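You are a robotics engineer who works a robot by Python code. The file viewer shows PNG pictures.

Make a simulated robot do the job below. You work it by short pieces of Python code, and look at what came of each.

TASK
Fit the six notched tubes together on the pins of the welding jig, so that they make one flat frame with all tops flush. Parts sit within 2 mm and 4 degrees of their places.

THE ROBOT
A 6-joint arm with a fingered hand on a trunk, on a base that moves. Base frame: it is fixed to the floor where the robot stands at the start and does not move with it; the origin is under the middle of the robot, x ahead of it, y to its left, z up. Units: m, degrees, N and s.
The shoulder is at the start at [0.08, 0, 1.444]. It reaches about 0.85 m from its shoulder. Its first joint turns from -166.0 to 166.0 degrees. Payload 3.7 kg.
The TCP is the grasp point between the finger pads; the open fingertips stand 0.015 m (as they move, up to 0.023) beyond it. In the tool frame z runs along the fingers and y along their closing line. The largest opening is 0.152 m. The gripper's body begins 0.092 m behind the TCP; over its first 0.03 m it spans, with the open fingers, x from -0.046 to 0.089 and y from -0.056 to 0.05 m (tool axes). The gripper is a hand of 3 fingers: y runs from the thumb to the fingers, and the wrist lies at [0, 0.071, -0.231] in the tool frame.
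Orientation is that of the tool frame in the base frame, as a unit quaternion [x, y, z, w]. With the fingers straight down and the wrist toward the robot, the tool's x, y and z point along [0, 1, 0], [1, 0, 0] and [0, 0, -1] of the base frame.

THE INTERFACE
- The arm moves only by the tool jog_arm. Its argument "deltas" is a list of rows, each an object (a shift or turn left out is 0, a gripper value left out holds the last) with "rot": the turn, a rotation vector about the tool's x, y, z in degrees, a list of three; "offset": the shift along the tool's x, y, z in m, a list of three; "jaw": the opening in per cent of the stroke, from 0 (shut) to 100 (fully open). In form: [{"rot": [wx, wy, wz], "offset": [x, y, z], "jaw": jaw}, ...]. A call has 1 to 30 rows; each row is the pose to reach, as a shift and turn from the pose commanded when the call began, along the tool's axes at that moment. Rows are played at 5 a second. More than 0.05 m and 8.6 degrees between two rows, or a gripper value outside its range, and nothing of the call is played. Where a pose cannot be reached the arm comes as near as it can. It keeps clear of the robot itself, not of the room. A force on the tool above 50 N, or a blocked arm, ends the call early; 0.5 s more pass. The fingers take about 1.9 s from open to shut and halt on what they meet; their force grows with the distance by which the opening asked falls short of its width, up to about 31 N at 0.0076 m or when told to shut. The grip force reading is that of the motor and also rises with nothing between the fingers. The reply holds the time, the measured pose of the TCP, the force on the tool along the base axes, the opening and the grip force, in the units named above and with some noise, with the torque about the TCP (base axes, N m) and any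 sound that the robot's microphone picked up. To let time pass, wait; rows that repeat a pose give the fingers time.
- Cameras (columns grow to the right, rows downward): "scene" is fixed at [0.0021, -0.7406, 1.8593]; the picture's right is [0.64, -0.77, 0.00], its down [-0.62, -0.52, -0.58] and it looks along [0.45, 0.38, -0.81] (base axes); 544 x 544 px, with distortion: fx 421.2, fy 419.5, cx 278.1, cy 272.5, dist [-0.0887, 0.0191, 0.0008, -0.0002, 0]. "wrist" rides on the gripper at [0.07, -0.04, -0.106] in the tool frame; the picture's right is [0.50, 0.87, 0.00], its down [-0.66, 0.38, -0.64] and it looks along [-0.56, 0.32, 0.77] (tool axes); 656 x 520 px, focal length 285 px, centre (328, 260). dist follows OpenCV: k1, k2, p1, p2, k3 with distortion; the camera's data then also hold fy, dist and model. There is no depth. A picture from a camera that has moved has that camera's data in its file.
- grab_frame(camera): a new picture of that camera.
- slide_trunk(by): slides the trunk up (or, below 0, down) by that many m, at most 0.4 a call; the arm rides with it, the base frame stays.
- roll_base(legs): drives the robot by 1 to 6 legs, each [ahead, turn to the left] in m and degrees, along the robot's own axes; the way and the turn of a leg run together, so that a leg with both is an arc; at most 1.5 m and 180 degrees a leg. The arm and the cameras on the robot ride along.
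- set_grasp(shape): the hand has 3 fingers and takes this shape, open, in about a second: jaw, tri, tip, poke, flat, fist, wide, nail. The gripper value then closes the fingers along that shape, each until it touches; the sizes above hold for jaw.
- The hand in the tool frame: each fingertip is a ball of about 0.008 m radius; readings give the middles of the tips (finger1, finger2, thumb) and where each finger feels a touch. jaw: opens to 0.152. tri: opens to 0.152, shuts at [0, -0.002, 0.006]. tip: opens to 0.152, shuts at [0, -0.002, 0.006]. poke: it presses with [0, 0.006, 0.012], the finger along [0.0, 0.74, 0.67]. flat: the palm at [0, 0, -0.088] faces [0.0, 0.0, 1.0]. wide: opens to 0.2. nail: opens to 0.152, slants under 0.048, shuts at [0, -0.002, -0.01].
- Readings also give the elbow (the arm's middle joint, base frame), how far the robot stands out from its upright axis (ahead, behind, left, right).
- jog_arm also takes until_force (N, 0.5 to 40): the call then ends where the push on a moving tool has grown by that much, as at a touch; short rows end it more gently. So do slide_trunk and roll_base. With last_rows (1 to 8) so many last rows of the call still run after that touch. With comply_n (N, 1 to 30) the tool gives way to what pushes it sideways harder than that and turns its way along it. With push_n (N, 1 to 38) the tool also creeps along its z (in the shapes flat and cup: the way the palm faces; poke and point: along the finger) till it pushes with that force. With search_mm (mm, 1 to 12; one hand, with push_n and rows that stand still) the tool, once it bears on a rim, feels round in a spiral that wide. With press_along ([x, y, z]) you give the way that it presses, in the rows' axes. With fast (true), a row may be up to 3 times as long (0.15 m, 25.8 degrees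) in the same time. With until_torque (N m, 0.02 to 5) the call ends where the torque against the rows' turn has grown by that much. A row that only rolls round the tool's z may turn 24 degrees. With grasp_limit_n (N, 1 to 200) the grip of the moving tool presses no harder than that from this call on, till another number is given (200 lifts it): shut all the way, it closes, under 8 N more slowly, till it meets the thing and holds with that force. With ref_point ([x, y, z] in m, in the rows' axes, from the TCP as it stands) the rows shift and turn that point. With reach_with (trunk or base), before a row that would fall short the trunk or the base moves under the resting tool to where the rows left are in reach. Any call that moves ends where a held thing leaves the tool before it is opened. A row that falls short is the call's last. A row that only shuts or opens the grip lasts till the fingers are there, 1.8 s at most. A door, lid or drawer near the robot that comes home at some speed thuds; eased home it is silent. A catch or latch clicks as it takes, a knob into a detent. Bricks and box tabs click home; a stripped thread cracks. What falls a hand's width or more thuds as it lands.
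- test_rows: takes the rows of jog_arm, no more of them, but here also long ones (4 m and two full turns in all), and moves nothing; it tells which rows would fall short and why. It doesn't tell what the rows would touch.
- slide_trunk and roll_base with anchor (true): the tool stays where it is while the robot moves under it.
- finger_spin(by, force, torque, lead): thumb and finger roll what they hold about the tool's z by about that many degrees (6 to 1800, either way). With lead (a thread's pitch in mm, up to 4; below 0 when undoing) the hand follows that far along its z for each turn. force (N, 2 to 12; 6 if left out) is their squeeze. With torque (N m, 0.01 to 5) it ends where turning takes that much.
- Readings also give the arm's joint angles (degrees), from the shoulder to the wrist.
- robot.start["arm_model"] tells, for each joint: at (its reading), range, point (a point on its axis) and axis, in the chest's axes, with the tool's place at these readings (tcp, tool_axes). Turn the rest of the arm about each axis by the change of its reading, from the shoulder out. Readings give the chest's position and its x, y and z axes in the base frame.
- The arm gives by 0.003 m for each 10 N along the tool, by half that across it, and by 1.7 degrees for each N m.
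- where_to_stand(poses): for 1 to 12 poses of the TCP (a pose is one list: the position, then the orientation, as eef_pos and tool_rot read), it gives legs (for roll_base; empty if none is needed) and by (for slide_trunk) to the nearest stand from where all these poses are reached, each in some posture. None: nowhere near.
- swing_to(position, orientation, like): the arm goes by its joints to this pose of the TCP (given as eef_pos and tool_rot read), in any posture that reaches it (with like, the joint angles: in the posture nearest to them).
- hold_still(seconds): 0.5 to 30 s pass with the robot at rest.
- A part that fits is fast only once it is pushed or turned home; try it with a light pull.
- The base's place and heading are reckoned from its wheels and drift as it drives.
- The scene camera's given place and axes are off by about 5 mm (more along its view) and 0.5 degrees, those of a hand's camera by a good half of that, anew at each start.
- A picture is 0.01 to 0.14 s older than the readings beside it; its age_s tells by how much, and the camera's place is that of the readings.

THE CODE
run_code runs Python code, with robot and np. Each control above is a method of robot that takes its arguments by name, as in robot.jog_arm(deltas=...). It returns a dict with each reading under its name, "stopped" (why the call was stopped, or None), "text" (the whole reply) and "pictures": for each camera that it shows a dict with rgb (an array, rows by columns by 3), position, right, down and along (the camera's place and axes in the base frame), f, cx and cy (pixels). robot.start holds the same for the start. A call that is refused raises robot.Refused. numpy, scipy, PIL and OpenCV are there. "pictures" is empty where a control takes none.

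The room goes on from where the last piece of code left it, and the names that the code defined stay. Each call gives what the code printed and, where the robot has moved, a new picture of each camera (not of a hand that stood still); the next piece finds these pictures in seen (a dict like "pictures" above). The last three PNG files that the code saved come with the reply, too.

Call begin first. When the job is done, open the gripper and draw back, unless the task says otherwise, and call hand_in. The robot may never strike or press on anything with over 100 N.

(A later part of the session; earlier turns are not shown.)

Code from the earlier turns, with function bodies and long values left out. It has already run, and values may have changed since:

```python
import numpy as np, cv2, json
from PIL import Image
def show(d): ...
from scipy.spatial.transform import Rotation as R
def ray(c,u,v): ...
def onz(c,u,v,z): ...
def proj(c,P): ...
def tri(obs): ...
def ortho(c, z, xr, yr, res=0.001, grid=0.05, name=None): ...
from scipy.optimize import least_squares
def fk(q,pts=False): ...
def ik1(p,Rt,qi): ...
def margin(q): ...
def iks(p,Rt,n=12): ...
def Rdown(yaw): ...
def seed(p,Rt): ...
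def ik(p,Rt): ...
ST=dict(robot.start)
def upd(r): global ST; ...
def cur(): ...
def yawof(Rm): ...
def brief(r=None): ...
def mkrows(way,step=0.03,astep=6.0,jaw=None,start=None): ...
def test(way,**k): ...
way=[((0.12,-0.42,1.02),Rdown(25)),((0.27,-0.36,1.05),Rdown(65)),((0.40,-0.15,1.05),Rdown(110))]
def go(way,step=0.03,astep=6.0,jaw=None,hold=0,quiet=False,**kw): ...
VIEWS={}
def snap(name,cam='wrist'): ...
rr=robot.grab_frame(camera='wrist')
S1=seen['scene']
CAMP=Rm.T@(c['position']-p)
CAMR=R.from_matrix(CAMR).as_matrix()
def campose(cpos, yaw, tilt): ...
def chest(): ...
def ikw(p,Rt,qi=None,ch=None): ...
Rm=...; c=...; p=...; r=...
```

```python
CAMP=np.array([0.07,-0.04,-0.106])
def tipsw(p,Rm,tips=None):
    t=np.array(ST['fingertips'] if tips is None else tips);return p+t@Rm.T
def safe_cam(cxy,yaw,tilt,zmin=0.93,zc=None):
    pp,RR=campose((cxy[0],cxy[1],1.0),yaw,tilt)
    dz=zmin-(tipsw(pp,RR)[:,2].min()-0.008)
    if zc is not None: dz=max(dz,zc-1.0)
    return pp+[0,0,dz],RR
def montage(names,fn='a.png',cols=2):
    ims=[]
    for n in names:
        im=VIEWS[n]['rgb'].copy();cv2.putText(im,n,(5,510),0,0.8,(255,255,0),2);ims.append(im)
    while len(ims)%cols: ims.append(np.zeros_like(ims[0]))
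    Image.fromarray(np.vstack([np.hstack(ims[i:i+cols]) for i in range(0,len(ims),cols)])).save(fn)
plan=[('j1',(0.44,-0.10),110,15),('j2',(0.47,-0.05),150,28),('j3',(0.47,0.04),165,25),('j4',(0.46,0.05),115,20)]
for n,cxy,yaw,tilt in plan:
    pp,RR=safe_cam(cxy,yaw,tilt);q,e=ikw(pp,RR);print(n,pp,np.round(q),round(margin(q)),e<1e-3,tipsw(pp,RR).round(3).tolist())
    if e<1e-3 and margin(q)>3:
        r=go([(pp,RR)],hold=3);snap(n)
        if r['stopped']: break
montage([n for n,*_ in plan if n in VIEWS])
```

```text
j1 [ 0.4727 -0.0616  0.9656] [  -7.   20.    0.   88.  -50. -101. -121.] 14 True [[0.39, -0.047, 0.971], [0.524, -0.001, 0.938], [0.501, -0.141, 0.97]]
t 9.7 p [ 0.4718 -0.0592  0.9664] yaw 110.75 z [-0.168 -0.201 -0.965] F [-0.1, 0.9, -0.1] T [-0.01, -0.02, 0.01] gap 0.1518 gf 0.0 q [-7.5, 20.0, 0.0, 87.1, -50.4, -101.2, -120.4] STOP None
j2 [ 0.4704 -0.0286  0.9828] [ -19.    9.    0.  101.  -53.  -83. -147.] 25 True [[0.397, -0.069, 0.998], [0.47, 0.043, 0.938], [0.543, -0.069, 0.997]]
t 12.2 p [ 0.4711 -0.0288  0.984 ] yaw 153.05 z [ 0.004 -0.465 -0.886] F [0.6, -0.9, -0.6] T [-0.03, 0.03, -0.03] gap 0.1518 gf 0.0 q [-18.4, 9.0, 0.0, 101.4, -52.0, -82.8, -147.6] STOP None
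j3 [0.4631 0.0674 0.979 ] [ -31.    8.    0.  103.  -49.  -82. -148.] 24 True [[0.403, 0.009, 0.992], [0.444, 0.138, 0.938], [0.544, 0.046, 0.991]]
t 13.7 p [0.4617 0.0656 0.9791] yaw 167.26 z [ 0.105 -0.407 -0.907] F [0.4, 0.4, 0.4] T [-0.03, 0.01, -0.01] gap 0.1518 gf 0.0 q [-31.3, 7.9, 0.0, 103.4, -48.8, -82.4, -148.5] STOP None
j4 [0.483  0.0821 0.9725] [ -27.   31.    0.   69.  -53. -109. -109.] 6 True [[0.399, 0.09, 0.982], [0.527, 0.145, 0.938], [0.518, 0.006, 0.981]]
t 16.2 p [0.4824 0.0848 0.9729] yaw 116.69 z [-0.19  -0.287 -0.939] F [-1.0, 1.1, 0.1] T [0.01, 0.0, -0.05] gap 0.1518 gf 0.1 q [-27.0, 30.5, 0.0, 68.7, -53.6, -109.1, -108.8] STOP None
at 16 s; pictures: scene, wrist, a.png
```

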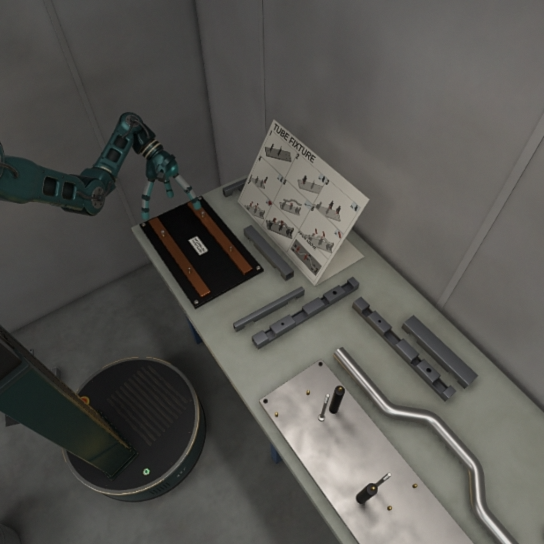

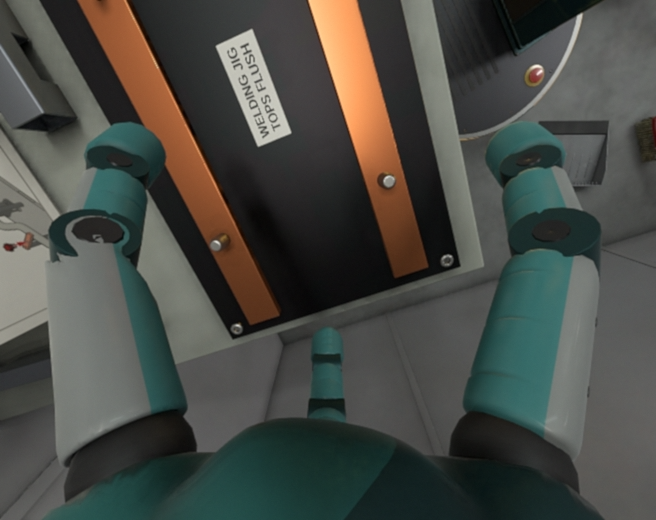

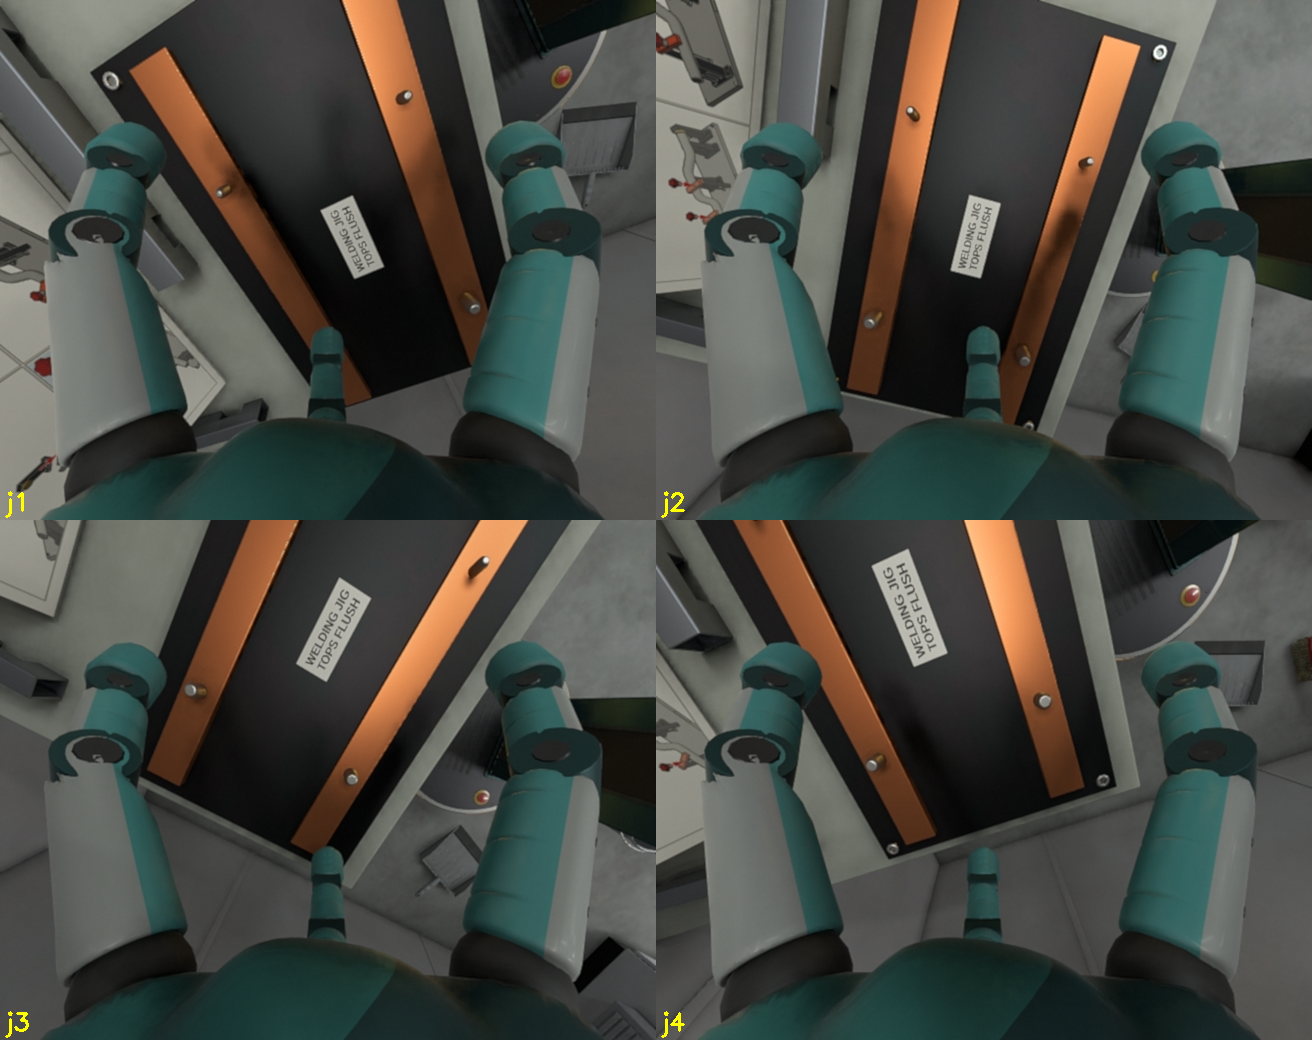

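```python
from scipy.ndimage import map_coordinates, gaussian_filter
def gray(c):
    if 'g' not in c: c['g']=c['rgb'].astype(float).mean(2)
    return c['g']
def edge_pts(g,a,b,w=3,n=None,m=0.15,sign=0):
    a=np.array(a,float);b=np.array(b,float);L=np.linalg.norm(b-a);d=(b-a)/L;nn=np.array([-d[1],d[0]])
    n=n or max(4,int(L/2));out=[];s=np.arange(-w,w+0.01,0.25)
    for t in np.linspace(m,1-m,n):
        P=a+(b-a)*t+s[:,None]*nn
        v=sum(map_coordinates(g,[(P+k*d)[:,1],(P+k*d)[:,0]],order=1) for k in (-1,0,1))/3
        gr=np.gradient(gaussian_filter(v,1.5));gr=np.abs(gr) if sign==0 else gr*sign
        i=np.argmax(gr);lo,hi=max(0,i-5),min(len(s),i+6);ww=np.clip(gr[lo:hi]-0.4*gr[i],0,None)
        if ww.sum()>0: out.append(a+(b-a)*t+nn*(s[lo:hi]@ww/ww.sum()))
    return np.array(out)
def fitline(P):
    for _ in range(3):
        m=P.mean(0);n=np.linalg.svd(P-m)[2][1];r=np.abs((P-m)@n);k=r<max(0.3,2.5*np.median(r));P=P[k]
    m=P.mean(0);n=np.linalg.svd(P-m)[2][1];return np.r_[n,-n@m]
def quad(c,cs,w=3):
    g=gray(c);cs=np.array(cs,float)
    for _ in range(2):
        L=[fitline(edge_pts(g,cs[i],cs[(i+1)%4],w)) for i in range(4)]
        cs=np.array([(lambda x:x[:2]/x[2])(np.cross(L[i-1],L[i])) for i in range(4)]);w=2
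    return cs
def blob(c,uv,r=6,frac=0.6):
    im=c['rgb'].astype(float).min(2);uv=np.array(uv,float)
    for _ in range(3):
        yy,xx=np.mgrid[int(uv[1])-r-1:int(uv[1])+r+2,int(uv[0])-r-1:int(uv[0])+r+2]
        v=im[yy,xx];k=np.hypot(xx-uv[0],yy-uv[1])<=r
        lo,hi=np.percentile(v[k],10),np.percentile(v[k],95);w=np.clip((v-(lo+(frac-0.2)*(hi-lo)))/(0.4*(hi-lo)),0,1)*k
        uv=np.array([(w*xx).sum(),(w*yy).sum()])/w.sum()
    return uv
OBS=[]
LAB={'j1':[(320,209),(352,195),(384,266),(355,279)],'j2':[(313,195),(344,202),(324,278),(294,271)],'j3':[(339,57),(371,77),(326,162),(296,143)],'j4':[(215,44),(252,28),(291,133),(258,147)],'v1':[(326,237),(348,229),(368,268),(348,276)]}
for n,cs in LAB.items():
    for k,uv in zip(['lFR','lNR','lNL','lFL'],quad(VIEWS[n],cs,2)): OBS.append((n,k,uv))
for k,d in {'pFR':{'j1':(221,192),'j2':(253,110)},'pNR':{'j1':(407,94),'j2':(434,160),'j3':(485,41)},'pFL':{'j2':(214,322),'j3':(190,170),'j4':(216,245)},'pNL':{'j1':(474,308),'j2':(369,356),'j3':(351,258),'j4':(389,181)}}.items():
    for n,uv in d.items(): OBS.append((n,k,blob(VIEWS[n],uv,5 if 'R' in k else 7)))
for k,d in {'sFR':{'j1':(110,80),'v1':(191,168)},'sNR':{'j2':(503,52),'v1':(379,67)}}.items():
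    for n,uv in d.items(): OBS.append((n,k,blob(VIEWS[n],uv,11,0.4)))
def crops(items,fn='a.png',r=14,z=7,cols=6):
    ims=[]
    for n,k,uv in items:
        M=np.array([[z,0,(r-uv[0])*z],[0,z,(r-uv[1])*z]],float)
        im=cv2.warpAffine(VIEWS[n]['rgb'],M,(2*r*z,2*r*z),flags=cv2.INTER_CUBIC);cv2.drawMarker(im,(r*z,r*z),(255,0,0),0,9,1);cv2.putText(im,n+k,(3,14),0,0.5,(0,255,0),1);ims.append(im)
    while len(ims)%cols: ims.append(np.zeros_like(ims[0]))
    Image.fromarray(np.vstack([np.hstack(ims[i:i+cols]) for i in range(0,len(ims),cols)])).save(fn)
crops([o for o in OBS if o[1][0]!='l']+OBS[:2])
CAL=np.zeros(7)
def cal(c,x=None):
    x=CAL if x is None else x
    Rc=R.from_matrix(np.stack([c['right'],c['down'],c['along']],1)).as_matrix();R2=Rc@R.from_rotvec(x[3:6]).as_matrix()
    return dict(position=np.array(c['position'])+Rc@x[:3],right=R2[:,0],down=R2[:,1],along=R2[:,2],f=c['f']*(1+x[6]),cx=c['cx']-0.5,cy=c['cy']-0.5,rgb=c['rgb'])
def bundle(OBS):
    keys=sorted({k for _,k,_ in OBS});P0=[tri([(VIEWS[n],*uv) for n,kk,uv in OBS if kk==k])[0] for k in keys]
    def f(x,prior=True):
        P=x[7:].reshape(-1,3);cs={n:cal(VIEWS[n],x[:7]) for n in {o[0] for o in OBS}}
        r=np.concatenate([proj(cs[n],P[keys.index(k)])[0]-uv for n,k,uv in OBS])
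        return np.r_[r,0.3*x[:3]/0.003,0.3*x[3:6]/0.006,0.3*x[6]/0.002] if prior else r
    s=least_squares(f,np.r_[np.zeros(7),np.ravel(P0)],loss='soft_l1',f_scale=0.5,x_scale=0.001)
    r=f(s.x,False).reshape(-1,2);print('rms',np.sqrt((r**2).mean()),'cal mm',s.x[:3]*1000,'deg',np.degrees(s.x[3:6]),s.x[6])
    for n in sorted({o[0] for o in OBS}): print(n,[(o[1],np.round(rr,1).tolist()) for o,rr in zip(OBS,r) if o[0]==n])
    return s.x[:7],dict(zip(keys,s.x[7:].reshape(-1,3)))
CAL,PTS=bundle(OBS)
for k,v in PTS.items(): print(k,v)
```

```text
rms 0.9388855294329952 cal mm [-0.307   2.4886  1.1665] deg [ 0.9309 -0.2402  0.7121] 0.0014115679927011935
j1 [('lFR', [-0.0, 0.0]), ('lNR', [0.1, 0.0]), ('lNL', [0.1, 0.4]), ('lFL', [0.0, 0.4]), ('pFR', [-0.2, 0.0]), ('pNR', [1.1, -0.0]), ('pNL', [0.3, 0.1]), ('sFR', [-0.4, 0.2])]
j2 [('lFR', [-0.3, -0.4]), ('lNR', [-0.1, -0.3]), ('lNL', [-0.2, -0.0]), ('lFL', [-0.1, -0.0]), ('pFR', [0.1, 0.1]), ('pNR', [0.0, -0.5]), ('pFL', [-1.8, 0.1]), ('pNL', [-0.3, -0.4]), ('sNR', [-0.2, -0.1])]
j3 [('lFR', [0.3, 0.5]), ('lNR', [0.2, 0.4]), ('lNL', [0.4, 0.1]), ('lFL', [0.4, 0.2]), ('pNR', [-1.1, -0.1]), ('pFL', [0.8, -0.1]), ('pNL', [-0.1, 0.1])]
j4 [('lFR', [-0.3, 0.0]), ('lNR', [-0.2, 0.0]), ('lNL', [-0.0, -0.0]), ('lFL', [-0.3, 0.0]), ('pFL', [0.1, 0.1]), ('pNL', [0.1, -0.1])]
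v1 [('lFR', [0.4, 0.0]), ('lNR', [-0.1, 0.1]), ('lNL', [-0.5, -0.4]), ('lFL', [0.0, -0.5]), ('sFR', [7.3, -0.4]), ('sNR', [0.3, 0.0])]
lFL [0.5022 0.0136 0.8591]
lFR [ 0.4833 -0.0545  0.8603]
lNL [0.4743 0.0213 0.8595]
lNR [ 0.4557 -0.0469  0.8603]
pFL [0.5712 0.0532 0.882 ]
pFR [ 0.5236 -0.1143  0.887 ]
pNL [0.4347 0.0913 0.881 ]
pNR [ 0.3902 -0.0776  0.889 ]
sFR [ 0.5283 -0.2105  0.8695]
sNR [ 0.3332 -0.1601  0.8645]
at 16 s; pictures: a.png
```

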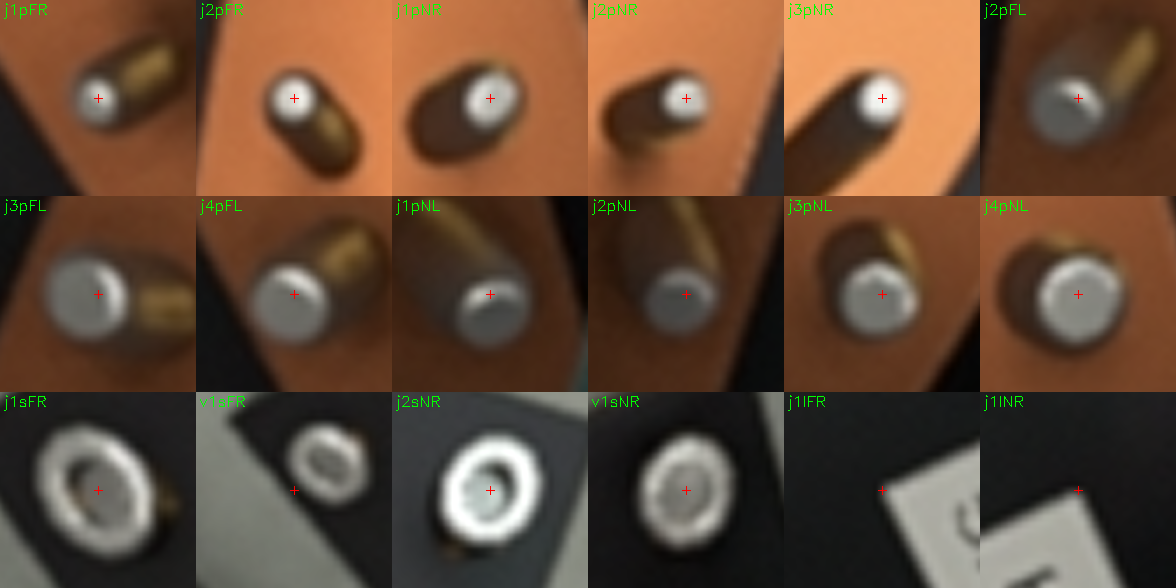

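```python
fix={('j1','pFR'):(-0.1,0.4),('j2','pFL'):(-1.4,1.6),('j3','pFL'):(-1.7,0.4),('j4','pFL'):(-0.4,1.4),('j1','pNL'):(0.3,2.6),('j2','pNL'):(-0.9,1.0),('j3','pNL'):(-0.4,0.7),('j4','pNL'):(0.3,0.6),('j1','sFR'):(-0.3,0.1),('v1','sFR'):(5,-3.9)}
OBS=[(n,k,uv+np.array(fix.get((n,k),(0,0)))) for n,k,uv in OBS]
CAL,PTS=bundle(OBS)
plan=[('k1',(0.48,0.04,0.95),76),('k2',(0.44,-0.05,0.95),80),('k3',(0.46,-0.08,0.95),155),('k4',(0.44,-0.16,0.96),145)]
for n,pp,yaw in plan:
    RR=Rdown(yaw);q,e=ikw(pp,RR);print(n,pp,np.round(q),round(margin(q)),e<1e-3)
```

```text
rms 0.35013509928893566 cal mm [0.1849 1.9465 0.3658] deg [ 0.723  -0.3093  0.6126] 0.0003211213607634996
j1 [('lFR', [-0.0, 0.2]), ('lNR', [-0.0, 0.2]), ('lNL', [0.0, 0.7]), ('lFL', [0.0, 0.5]), ('pFR', [-0.1, 0.0]), ('pNR', [0.9, 0.0]), ('pNL', [0.5, -0.2]), ('sFR', [-0.2, 0.1])]
j2 [('lFR', [-0.4, -0.5]), ('lNR', [-0.2, -0.4]), ('lNL', [-0.3, -0.1]), ('lFL', [-0.2, -0.1]), ('pFR', [0.0, 0.0]), ('pNR', [0.0, -0.5]), ('pFL', [-1.4, 0.0]), ('pNL', [0.0, -0.1]), ('sNR', [-0.2, -0.1])]
j3 [('lFR', [0.3, 0.4]), ('lNR', [0.3, 0.4]), ('lNL', [0.5, 0.2]), ('lFL', [0.4, 0.2]), ('pNR', [-0.8, -0.1]), ('pFL', [1.0, 0.1]), ('pNL', [-0.2, -0.1])]
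j4 [('lFR', [-0.2, -0.0]), ('lNR', [-0.1, -0.1]), ('lNL', [0.0, -0.1]), ('lFL', [-0.2, -0.0]), ('pFL', [-0.1, 0.0]), ('pNL', [-0.2, 0.1])]
v1 [('lFR', [0.5, -0.1]), ('lNR', [-0.1, 0.0]), ('lNL', [-0.4, -0.4]), ('lFL', [0.1, -0.6]), ('sFR', [0.3, -0.2]), ('sNR', [0.2, 0.0])]
k1 (0.48, 0.04, 0.95) [ -14.   23.    0.   81.  -40. -115.  -78.] 0 False
k2 (0.44, -0.05, 0.95) [  -3.   14.    0.   96.  -43. -114.  -94.] 1 True
k3 (0.46, -0.08, 0.95) [   9.    5.    0.  108.  -11.  -75. -165.] 7 True
k4 (0.44, -0.16, 0.96) [  22.    7.    0.  109.   -9.  -76. -168.] 4 True
at 16 s; pictures: none, as the robot has not moved
```

```python
plan=[('k1',(0.49,0.04,0.95),95),('k2',(0.46,-0.05,0.95),88),('k3',(0.46,-0.06,0.95),155),('k4',(0.44,-0.16,0.96),135)]
for n,pp,yaw in plan:
    RR=Rdown(yaw);q,e=ikw(pp,RR);print(n,pp,np.round(q),round(margin(q)),e<1e-3)
    if e<1e-3 and margin(q)>3:
        r=go([(pp,RR)],hold=3);upd(robot.hold_still(seconds=0.7));snap(n)
        if r['stopped']: break
montage([n for n,*_ in plan if n in VIEWS])
```

```text
k1 (0.49, 0.04, 0.95) [ -15.   22.    0.   85.  -42. -109.  -93.] 6 True
t 17.9 p [0.4907 0.0385 0.9501] yaw 94.81 z [-0.004  0.002 -1.   ] F [-0.4, 0.5, 0.3] T [0.04, 0.0, 0.02] gap 0.1518 gf 0.0 q [-15.0, 21.7, 0.0, 84.7, -41.8, -109.2, -93.1] STOP None
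k2 (0.46, -0.05, 0.95) [  -3.   16.    0.   94.  -42. -108.  -99.] 7 True
t 20.1 p [ 0.462  -0.0488  0.9486] yaw 88.05 z [ 0.004 -0.    -1.   ] F [0.8, 0.1, 0.1] T [-0.02, 0.0, 0.03] gap 0.1518 gf 0.1 q [-3.1, 15.5, 0.0, 94.1, -42.2, -108.0, -98.9] STOP None
k3 (0.46, -0.06, 0.95) [   5.    5.    0.  109.  -13.  -76. -162.] 10 True
t 23.9 p [ 0.4583 -0.0606  0.9498] yaw 154.84 z [ 0.003  0.002 -1.   ] F [-0.1, 0.9, -0.3] T [-0.02, 0.01, 0.02] gap 0.1518 gf 0.0 q [5.6, 4.5, 0.0, 109.3, -12.8, -75.6, -161.4] STOP None
k4 (0.44, -0.16, 0.96) [  20.    7.    0.  108.  -16.  -79. -157.] 15 True
t 26.1 p [ 0.441  -0.16    0.9598] yaw 135.43 z [-0.009  0.001 -1.   ] F [0.6, 1.1, -1.1] T [-0.02, 0.02, -0.02] gap 0.1518 gf 0.1 q [19.3, 7.7, 0.0, 107.7, -16.5, -79.1, -157.0] STOP None
at 27 s; pictures: scene, wrist, a.png
```

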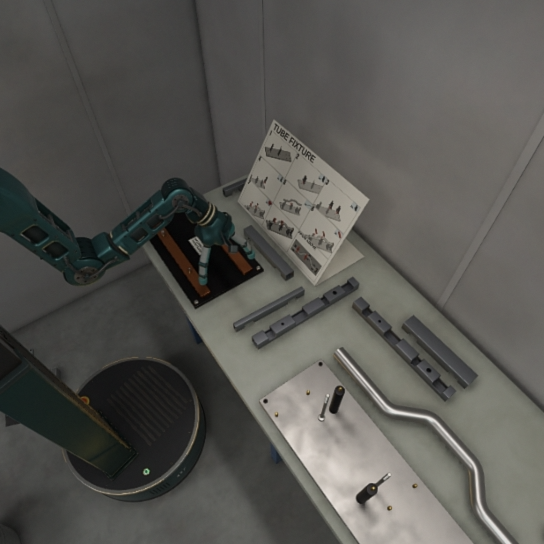

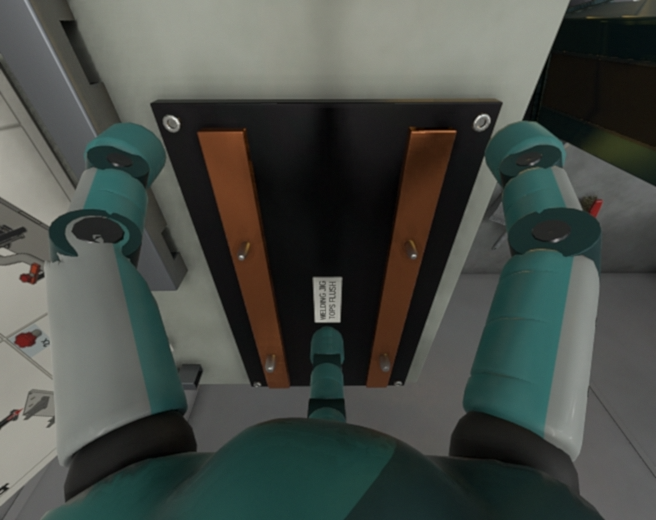

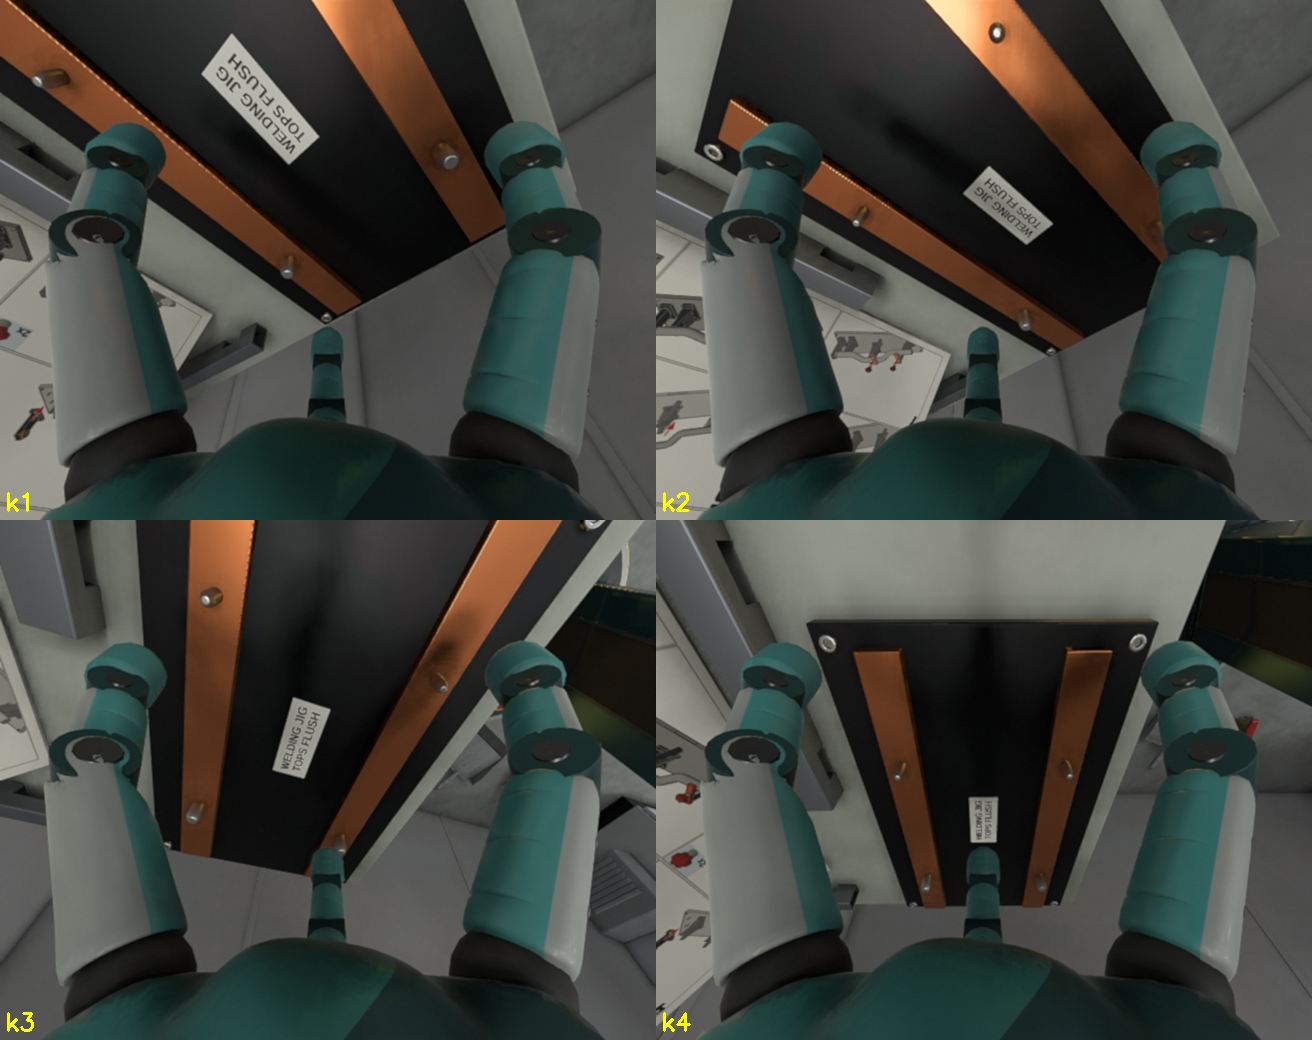

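```python
NEW=[]
for n in ['k1','k2','k3','k4']:
    c=cal(VIEWS[n]);ks=['lFR','lNR','lNL','lFL']
    for k,uv in zip(ks,quad(VIEWS[n],proj(c,[PTS[k] for k in ks]),4)): OBS.append((n,k,uv))
CAL,PTS=bundle(OBS)
for n,ks in {'k1':['pFR','pFL','pNL'],'k2':['pFR','pNR','pFL','sFR'],'k3':['pFR','pNR','pFL','pNL'],'k4':['pFR','pNR','pFL','pNL','sFR','sNR']}.items():
    for k in ks: NEW.append((n,k,proj(cal(VIEWS[n]),PTS[k])[0]))
NEW+=[('k1','sFL',np.array([326.,317])),('k2','sFL',np.array([394.,351])),('j4','sFL',np.array([236.,328])),('j4','sNL',np.array([447.,260])),('v1','sNL',np.array([454.,312])),('k4','sNL',np.array([398.,383])),('k4','sFL',np.array([257.,384]))]
crops(NEW,r=12,z=9)
```

```text
rms 0.5363887965999437 cal mm [-0.3694  1.9941 -3.0221] deg [ 0.4987 -0.011   0.6391] 0.0019317251371089343
j1 [('lFR', [-0.0, -0.1]), ('lNR', [0.0, -0.0]), ('lNL', [-0.0, 0.1]), ('lFL', [0.0, 0.1]), ('pFR', [0.1, -0.0]), ('pNR', [0.9, 0.1]), ('pNL', [0.2, 0.0]), ('sFR', [-0.0, 0.0])]
j2 [('lFR', [-0.4, -0.6]), ('lNR', [-0.3, -0.5]), ('lNL', [-0.1, -0.4]), ('lFL', [-0.1, -0.3]), ('pFR', [-0.1, -0.1]), ('pNR', [0.0, -1.0]), ('pFL', [-1.5, 0.0]), ('pNL', [-0.0, -0.2]), ('sNR', [-0.2, -0.1])]
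j3 [('lFR', [0.1, 1.3]), ('lNR', [0.0, 1.4]), ('lNL', [0.5, 0.8]), ('lFL', [0.4, 0.7]), ('pNR', [-0.6, -0.1]), ('pFL', [0.7, 0.3]), ('pNL', [-0.2, 0.2])]
j4 [('lFR', [0.3, 0.0]), ('lNR', [0.5, 0.0]), ('lNL', [0.6, -0.2]), ('lFL', [0.2, -0.1]), ('pFL', [-0.2, -0.1]), ('pNL', [-0.1, -0.1])]
k1 [('lFR', [-1.5, -0.0]), ('lNR', [-0.9, -0.3]), ('lNL', [-0.6, 0.2]), ('lFL', [-1.0, 0.3])]
k2 [('lFR', [1.2, 0.6]), ('lNR', [1.3, 0.9]), ('lNL', [0.5, 0.4]), ('lFL', [0.6, 0.3])]
k3 [('lFR', [-0.3, -0.4]), ('lNR', [-0.6, -0.4]), ('lNL', [-0.5, -0.4]), ('lFL', [-0.4, -0.5])]
k4 [('lFR', [1.0, 0.5]), ('lNR', [0.6, 0.5]), ('lNL', [0.4, 0.2]), ('lFL', [0.7, 0.2])]
v1 [('lFR', [-0.0, -0.5]), ('lNR', [-0.6, -0.3]), ('lNL', [-0.9, -0.8]), ('lFL', [-0.4, -0.9]), ('sFR', [0.0, -0.0]), ('sNR', [0.2, 0.0])]
at 27 s; pictures: a.png
```

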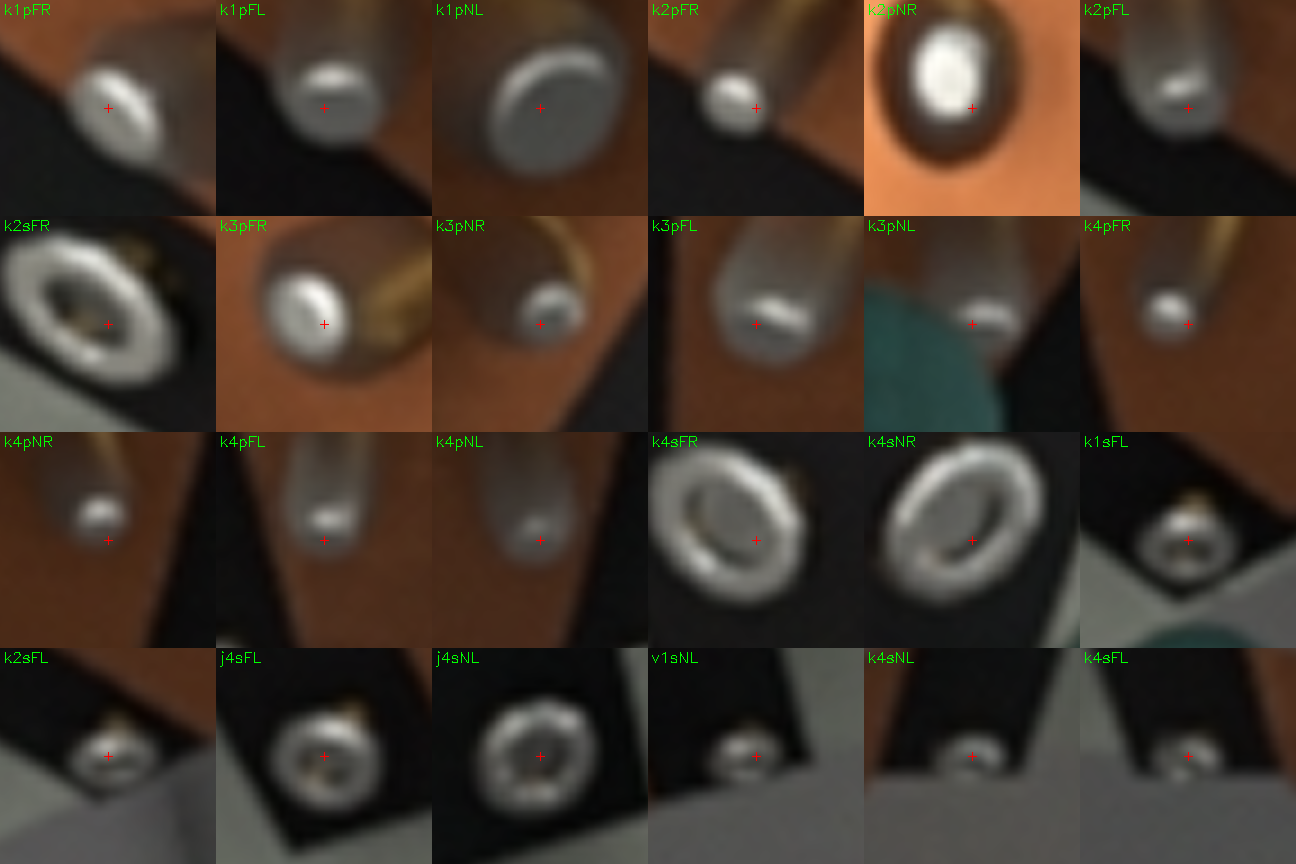

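```python
offs=[(0.9,0.9),(1.1,-0.3),(1.4,0.3),(-2.4,-0.4),(-2.6,-4.0),(-0.3,-0.2),(-2,-1.7),(-2,-0.9),(1.1,-0.9),(2.2,0.7),None,(-2.2,-0.9),(-0.9,-2.2),(0.3,-0.9),(-0.5,-0.2),(-3.2,-2.0),(-1.1,-2.1),(-0.1,0.5),(0.5,0.5),(0.3,0.8),(-0.3,0),(-1.2,0.3),(-0.1,0.5),(-0.1,0.6)]
OBS+= [(n,k,uv+np.array(o)) for (n,k,uv),o in zip(NEW,offs) if o is not None]
def Rz(a): return R.from_euler('z',a,degrees=True).as_matrix()
# jig frame: X = far (bench depth), Y = left, z = base z
def jigpts(m):
    la,lb,lz,sa,sb,sz,pv,yL,yR,zL,zR=m;d={}
    for f,sx in (('F',1),('N',-1)):
        for l,sy in (('L',1),('R',-1)):
            d['l'+f+l]=np.array([sx*la,sy*lb,lz]);d['s'+f+l]=np.array([sx*sa,sy*sb,sz]);d['p'+f+l]=np.array([sx*pv,yL if sy>0 else yR,zL if sy>0 else zR])
    return d
def J2W(j,P): return np.array(P,float)@Rz(j[2]).T+[j[0],j[1],0]
def W2J(j,P): return (np.array(P,float)-[j[0],j[1],0])@Rz(j[2])
def pert(c,e):
    # small pose error of the camera, base axes: shift e[:3], turn e[3:] about the camera
    Rr=R.from_rotvec(e[3:6]).as_matrix();d=dict(c);d['position']=c['position']+e[:3]
    for k in ('right','down','along'): d[k]=Rr@c[k]
    return d
def bundle2(OBS):
    vs=sorted({o[0] for o in OBS})
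    x0=np.r_[np.zeros(7),0.479,-0.0165,-15.2,0.0145,0.035,0.86,0.1,0.17,0.865,0.07,0.09,-0.08,0.885,0.885,np.zeros(6*len(vs))]
    def f(x,prior=True):
        d=jigpts(x[10:21]);E=x[21:].reshape(-1,6);cs={n:pert(cal(VIEWS[n],x[:7]),E[i]) for i,n in enumerate(vs)}
        r=np.concatenate([(proj(cs[n],J2W(x[7:10],d[k]))[0]-uv)*(1.5 if k[0]=='l' else 1) for n,k,uv in OBS])
        return np.r_[r,0.3*x[:3]/0.003,0.3*x[3:6]/0.006,0.3*x[6]/0.002,0.3*E[:,:3].ravel()/0.0008,0.3*E[:,3:].ravel()/0.002] if prior else r
    s=least_squares(f,x0,loss='soft_l1',f_scale=0.6,x_scale='jac')
    r=f(s.x,False).reshape(-1,2);print('rms',np.sqrt((r**2).mean()),'cal mm',s.x[:3]*1000,'deg',np.degrees(s.x[3:6]),s.x[6])
    for i,n in enumerate(vs):
        e=s.x[21+6*i:27+6*i];print(n,np.round(e[:3]*1000,1),np.round(np.degrees(e[3:]),2),[(o[1],np.round(rr,1).tolist()) for o,rr in zip(OBS,r) if o[0]==n and np.abs(rr).max()>0.5])
    return s.x[:7],s.x[7:10],s.x[10:21],{n:s.x[21+6*i:27+6*i] for i,n in enumerate(vs)}
CAL,JIG,JM,VE=bundle2(OBS);print(JIG,JM)
```

```text
rms 0.24407978005509962 cal mm [ 0.7909 -0.3577 -1.2949] deg [ 0.1213 -0.2515  0.2117] 0.0008804477287074723
j1 [ 0.3 -0.1  1. ] [ 0.03  0.01 -0.02] [('pFR', [-0.7, 0.1])]
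j2 [ 0.  -0.3  0.4] [ 0.03 -0.09 -0.  ] [('pFR', [-0.6, -0.1])]
j3 [-0.5  0.3 -0.7] [-0.01  0.07  0.01] []
j4 [-0.3  0.2  0. ] [-0.04  0.06 -0.02] []
k1 [-0.1 -0.7  0.8] [ 0.02 -0.03  0.01] [('lNR', [-0.0, -0.7])]
k2 [ 0.3  1.  -0.2] [ 0.03 -0.06  0.02] []
k3 [ 0.5 -0.2 -0.5] [-0.02 -0.02 -0.05] [('pFL', [-0.9, -0.2])]
k4 [-0.2  0.3 -0.3] [ 0.03 -0.02 -0.  ] []
v1 [-0.1 -0.5 -0.3] [-0.1   0.06  0.02] [('lFR', [0.7, 0.2]), ('lNL', [-0.8, -0.3]), ('lFL', [0.2, -0.6])]
[  0.4783  -0.0162 -14.8592] [ 0.0144  0.0354  0.8614  0.103   0.1777  0.8634  0.0698  0.0916 -0.083   0.8882  0.8885]
at 27 s; pictures: none, as the robot has not moved
```

```python
BA=-14.86
def B2W(P):
    P=np.array(P,float)
    if P.shape[-1]==2: return P@Rz(BA)[:2,:2].T
    return P@Rz(BA).T
def W2B(P):
    P=np.array(P,float)
    if P.shape[-1]==2: return P@Rz(BA)[:2,:2]
    return P@Rz(BA)
def wrap(a): return (a+180)%360-180
def legs_to(xy,head,back=False):
    x,y,h=ST['robot x, y, heading'];d=np.array(xy)-[x,y];a=np.degrees(np.arctan2(d[1],d[0]));L=float(np.linalg.norm(d))
    if back: a+=180;L=-L
    return [[0,float(wrap(a-h))],[L,0],[0,float(wrap(head-a))]]
pp=np.array([0.43,-0.10,1.07]);RR=Rdown(125);q,e=ikw(pp,RR);print(q,e)
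go([(pp,RR)])
legs=legs_to(B2W((0.08,-0.12)),BA);print(legs)
r=upd(robot.roll_base(legs=legs));print(r['text'])
```

```text
[   7.8104   14.1586    0.      125.9371  -29.6894 -107.9134 -150.3475] 2.7212796038613365e-08
t 28.3 p [ 0.4288 -0.0984  1.0707] yaw 124.91 z [ 0.004 -0.005 -1.   ] F [-0.6, -1.1, -0.2] T [0.02, 0.05, -0.02] gap 0.1518 gf 0.1 q [7.4, 14.0, 0.0, 126.4, -30.2, -108.1, -150.3] STOP None
[[0, -71.46258057788273], [0.1464658797452518, 0], [0, 56.40258057788273]]
time_s: 35.3
eef_pos: [0.4491, -0.3316, 1.0708]
tool_rot: [-0.193, 0.981, -0.002, 0.002]
contact_force: [0.4, 0.9, 0.0]
wrist_torque: [0.0, 0.0, -0.01]
finger_gap: 0.1518
grasp_force: 0.1
shape: jaw
fingertips: [[0.0732, 0.0421, 0.0056], [-0.0726, 0.0422, 0.0061], [0.0004, -0.0839, 0.0065]]
joint angles: [7.7, 14.0, 0.0, 126.4, -29.8, -108.0, -150.2]
elbow: [0.2384, -0.1969, 1.1235]
trunk travel left (down, up): [-0.805, 0.035]
robot x, y, heading: [0.058, -0.1379, -12.8]
stands out: [0.49, 0.268, 0.304, 0.304]
chest position: [0.0519, -0.1397, 1.4438]
chest axes: [[0.9753, -0.2209, 0.0], [0.2209, 0.9753, 0.0001], [-0.0001, -0.0001, 1.0]]
at 35 s; pictures: scene, wrist
```

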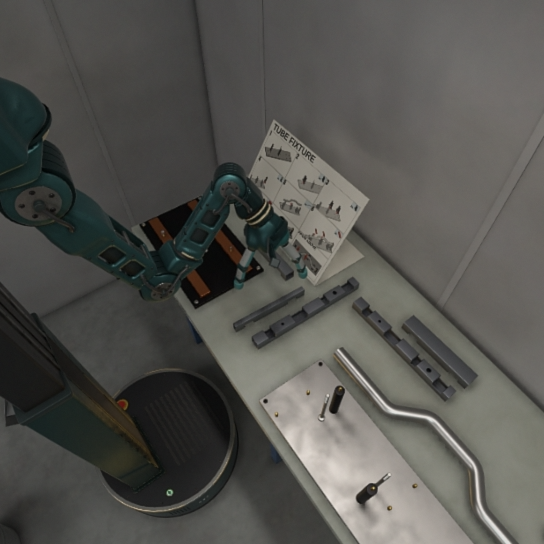

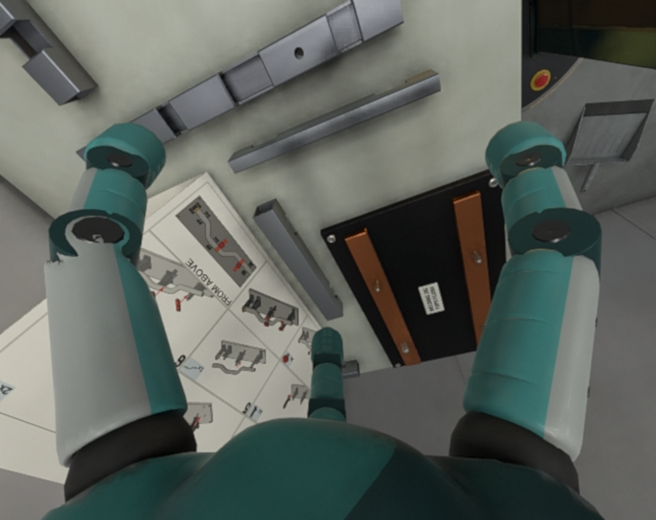

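```python
upd(robot.hold_still(seconds=0.5));snap('a1')
JP=jigpts(JM)
c=cal(VIEWS['a1']);ks=['lFR','lNR','lNL','lFL']
pr=proj(c,J2W(JIG,[JP[k] for k in ks]));print(pr,quad(VIEWS['a1'],pr,4))
print(proj(c,J2W(JIG,[JP[k] for k in ['sFR','sNR','pFR','pNR']])))
for nm,uv in {'small hole':(299,52),'railA end top':(403,22),'c1 near':(440,85),'c1 far':(233,170),'signBR':(207,173)}.items():
    print(nm,W2B(onz(c,*uv,0.875 if nm!='signBR' else 0.85)))
print(W2B(ST['chest position']))
```

```text
[[419.5586 287.9037]
 [438.2852 282.7982]
 [445.2445 310.3359]
 [428.0061 314.5883]] [[417.6526 286.9634]
 [436.9291 281.6445]
 [444.3925 309.8698]
 [426.624  314.4255]]
[[332.5318 238.6741]
 [496.0587 182.4137]
 [378.9538 290.5331]
 [481.0309 261.8967]]
small hole [ 0.5171 -0.2713  0.875 ]
railA end top [ 0.4306 -0.2556  0.875 ]
c1 near [ 0.4102 -0.1989  0.875 ]
c1 far [ 0.631  -0.2062  0.875 ]
signBR [ 0.6739 -0.2092  0.85  ]
[ 0.0861 -0.1215  1.4438]
at 36 s; pictures: scene, wrist
```

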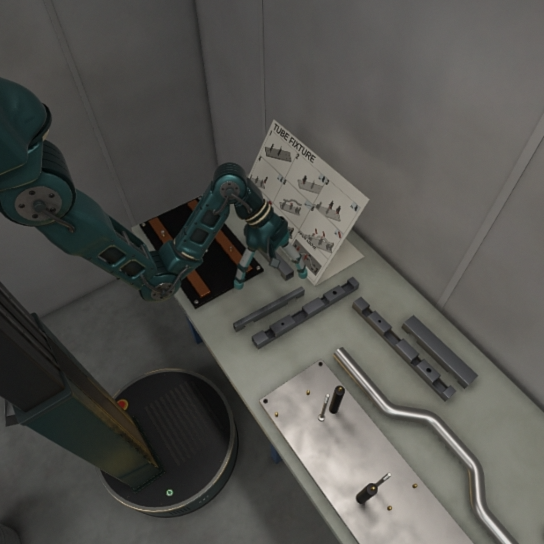

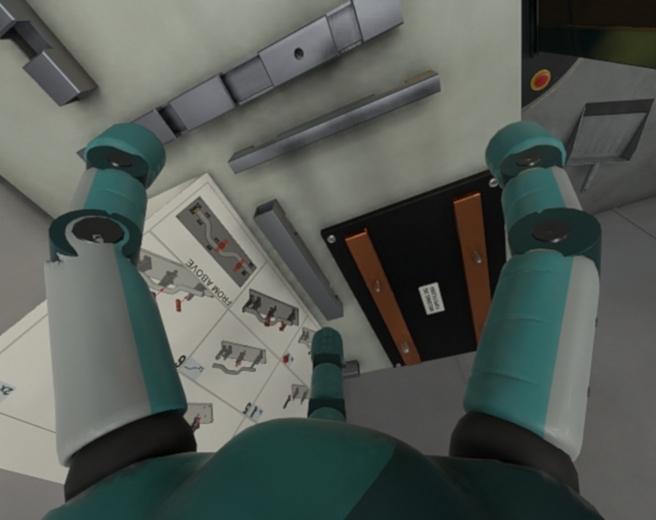

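```python
def view(n,cxy_b,yaw_b,tilt,zmin=0.93,zc=None,run=True):
    pp,RR=safe_cam(B2W(cxy_b),yaw_b+BA,tilt,zmin,zc);q,e=ikw(pp,RR)
    print(n,'tcp_b',W2B(pp),np.round(q),round(margin(q)),e<1e-3,'tips_b',W2B(tipsw(pp,RR)).round(3).tolist())
    if run and e<1e-3 and margin(q)>3:
        r=go([(pp,RR)],hold=2);upd(robot.hold_still(seconds=0.6));snap(n);return not r['stopped']
    return False
view('a2',(0.57,-0.30),150,12,0.94)
view('a3',(0.55,-0.38),150,8,0.925)
view('a4',(0.47,-0.27),110,18,0.925)
view('a5',(0.52,-0.24),150,10,0.92)
montage([n for n in ['a2','a3','a4','a5'] if n in VIEWS])
```

```text
a2 tcp_b [ 0.5704 -0.2432  0.9714] [   9.   10.    0.  105.  -25.  -74. -163.] 9 True tips_b [[0.497, -0.286, 0.975], [0.57, -0.162, 0.948], [0.643, -0.286, 0.974]]
t 37.5 p [ 0.4906 -0.3791  0.9697] yaw 135.86 z [-0.052 -0.205 -0.977] F [-0.3, -0.1, -0.9] T [0.02, 0.0, 0.01] gap 0.1518 gf 0.1 q [8.6, 9.6, 0.0, 104.2, -25.1, -73.6, -162.4] STOP None
a3 tcp_b [ 0.5504 -0.3149  0.9507] [  23.    9.    0.  101.  -14.  -68. -172.] 0 False tips_b [[0.477, -0.358, 0.951], [0.55, -0.233, 0.933], [0.623, -0.358, 0.95]]
a4 tcp_b [ 0.4985 -0.2366  0.9648] [   2.   10.    0.  100.  -51.  -99. -130.] 16 True tips_b [[0.416, -0.222, 0.972], [0.548, -0.177, 0.933], [0.527, -0.316, 0.972]]
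t 40.0 p [ 0.4206 -0.3566  0.9671] yaw 96.10 z [-0.252 -0.177 -0.952] F [-0.3, 0.3, 0.1] T [0.01, -0.02, 0.01] gap 0.1518 gf 0.0 q [2.0, 10.1, 0.0, 100.7, -51.5, -98.9, -129.7] STOP None
a5 tcp_b [ 0.5204 -0.179   0.9486] [  -1.    0.    0.  112.  -29.  -77. -153.] 19 True tips_b [[0.447, -0.222, 0.95], [0.52, -0.097, 0.928], [0.593, -0.222, 0.95]]
t 42.5 p [ 0.4563 -0.3085  0.9484] yaw 135.39 z [-0.043 -0.171 -0.984] F [-0.1, 0.3, 0.0] T [-0.01, 0.0, -0.01] gap 0.1518 gf 0.2 q [-0.7, 0.3, 0.0, 111.8, -29.4, -76.6, -152.7] STOP None
at 43 s; pictures: scene, wrist, a.png
```

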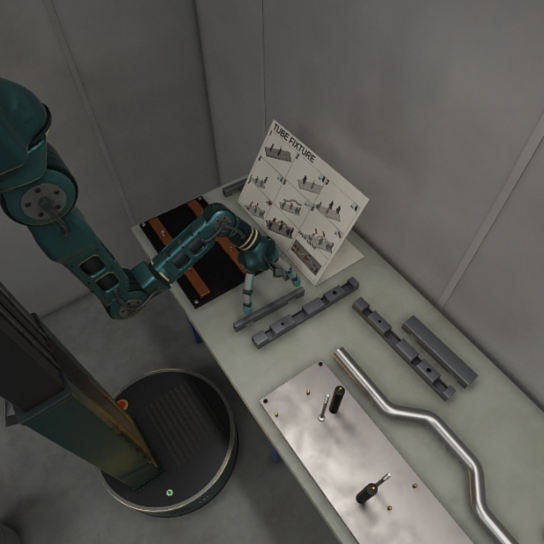

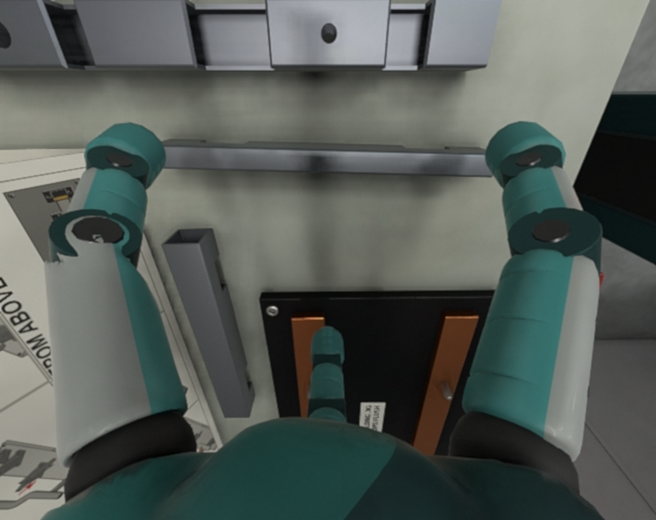

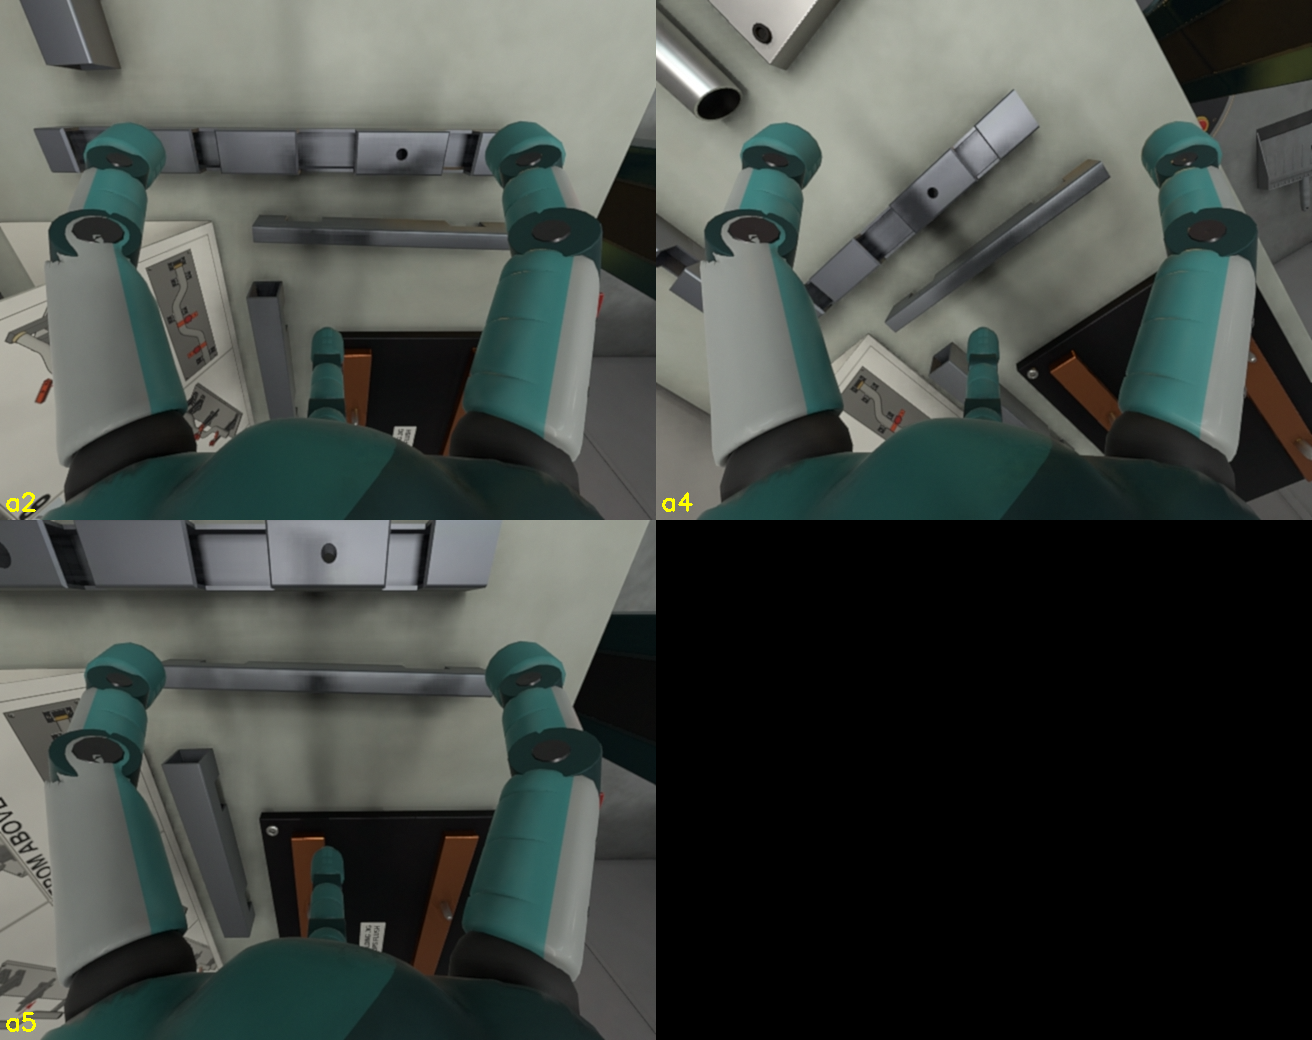

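```python
view('a6',(0.585,-0.262),150,14,0.94)
def dblob(c,uv,r=8):
    im=gray(c);uv=np.array(uv,float)
    for _ in range(3):
        yy,xx=np.mgrid[int(uv[1])-r-1:int(uv[1])+r+2,int(uv[0])-r-1:int(uv[0])+r+2]
        v=im[np.clip(yy,0,519),np.clip(xx,0,655)];k=np.hypot(xx-uv[0],yy-uv[1])<=r
        lo,hi=np.percentile(v[k],15),np.percentile(v[k],85);w=np.clip((lo+0.7*(hi-lo)-v)/(0.3*(hi-lo)),0,1)*k
        uv=np.array([(w*xx).sum(),(w*yy).sum()])/w.sum()
    return uv
o=[(cal(VIEWS[n]),*dblob(VIEWS[n],uv,r)) for n,uv,r in [('a1',(299,52),9),('a2',(402,154),9),('a4',(277,192),9),('a5',(329,32),14)]]
P,e=tri(o);print(W2B(P),e)
def orthoF(c,F,z,xr,yr,res=0.0003,grid=0.01,gam=0.7,lab=2):
    # F=(x,y,deg) frame; image: right = +X of the frame, up = +Y
    xs=np.arange(xr[0],xr[1],res);ys=np.arange(yr[1],yr[0],-res);X,Y=np.meshgrid(xs,ys)
    P=J2W(F,np.stack([X.ravel(),Y.ravel(),np.full(X.size,z)],1));uv=proj(c,P).astype(np.float32)
    uv[((P-c['position'])@np.array(c['along']))<=0.01]=-100
    im=cv2.remap(np.ascontiguousarray(c['rgb']),uv[:,0].reshape(X.shape),uv[:,1].reshape(X.shape),cv2.INTER_CUBIC)
    im=(255*(im/255.)**gam).astype(np.uint8)
    for i in range(int(np.ceil(xr[0]/grid)),int(xr[1]/grid)+1):
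        cc=int(round((i*grid-xr[0])/res));cv2.line(im,(cc,0),(cc,8),(255,255,0),1)
        if i%lab==0: cv2.putText(im,'%d'%round(i*grid*1000),(cc-12,20),0,0.4,(255,0,0),1)
    for i in range(int(np.ceil(yr[0]/grid)),int(yr[1]/grid)+1):
        r=int(round((yr[1]-i*grid)/res));cv2.line(im,(0,r),(8,r),(255,255,0),1);cv2.putText(im,'%d'%round(i*grid*1000),(10,r+4),0,0.4,(255,0,0),1)
    return im
BF=(0,0,BA)
Image.fromarray(np.vstack([orthoF(cal(VIEWS[n]),BF,P[2],(0.40,0.80),(-0.305,-0.18)) for n in ['a2','a6','a5']])).save('a.png')
```

```text
a6 tcp_b [ 0.5854 -0.2094  0.9742] [   2.   12.    0.  102.  -31.  -76. -157.] 15 True tips_b [[0.512, -0.252, 0.979], [0.585, -0.129, 0.948], [0.658, -0.252, 0.978]]
t 44.4 p [ 0.5098 -0.3527  0.9746] yaw 135.82 z [-0.059 -0.227 -0.972] F [0.6, 0.4, -0.8] T [-0.01, 0.01, 0.01] gap 0.1518 gf 0.0 q [2.6, 11.6, 0.0, 102.0, -30.1, -75.7, -157.6] STOP None
[ 0.5176 -0.2704  0.8777] [array([0.5, 0.6]), array([-0.3, -0.2]), array([0. , 0.1]), array([ 0.1, -1.2])]
at 45 s; pictures: scene, wrist, a.png
```

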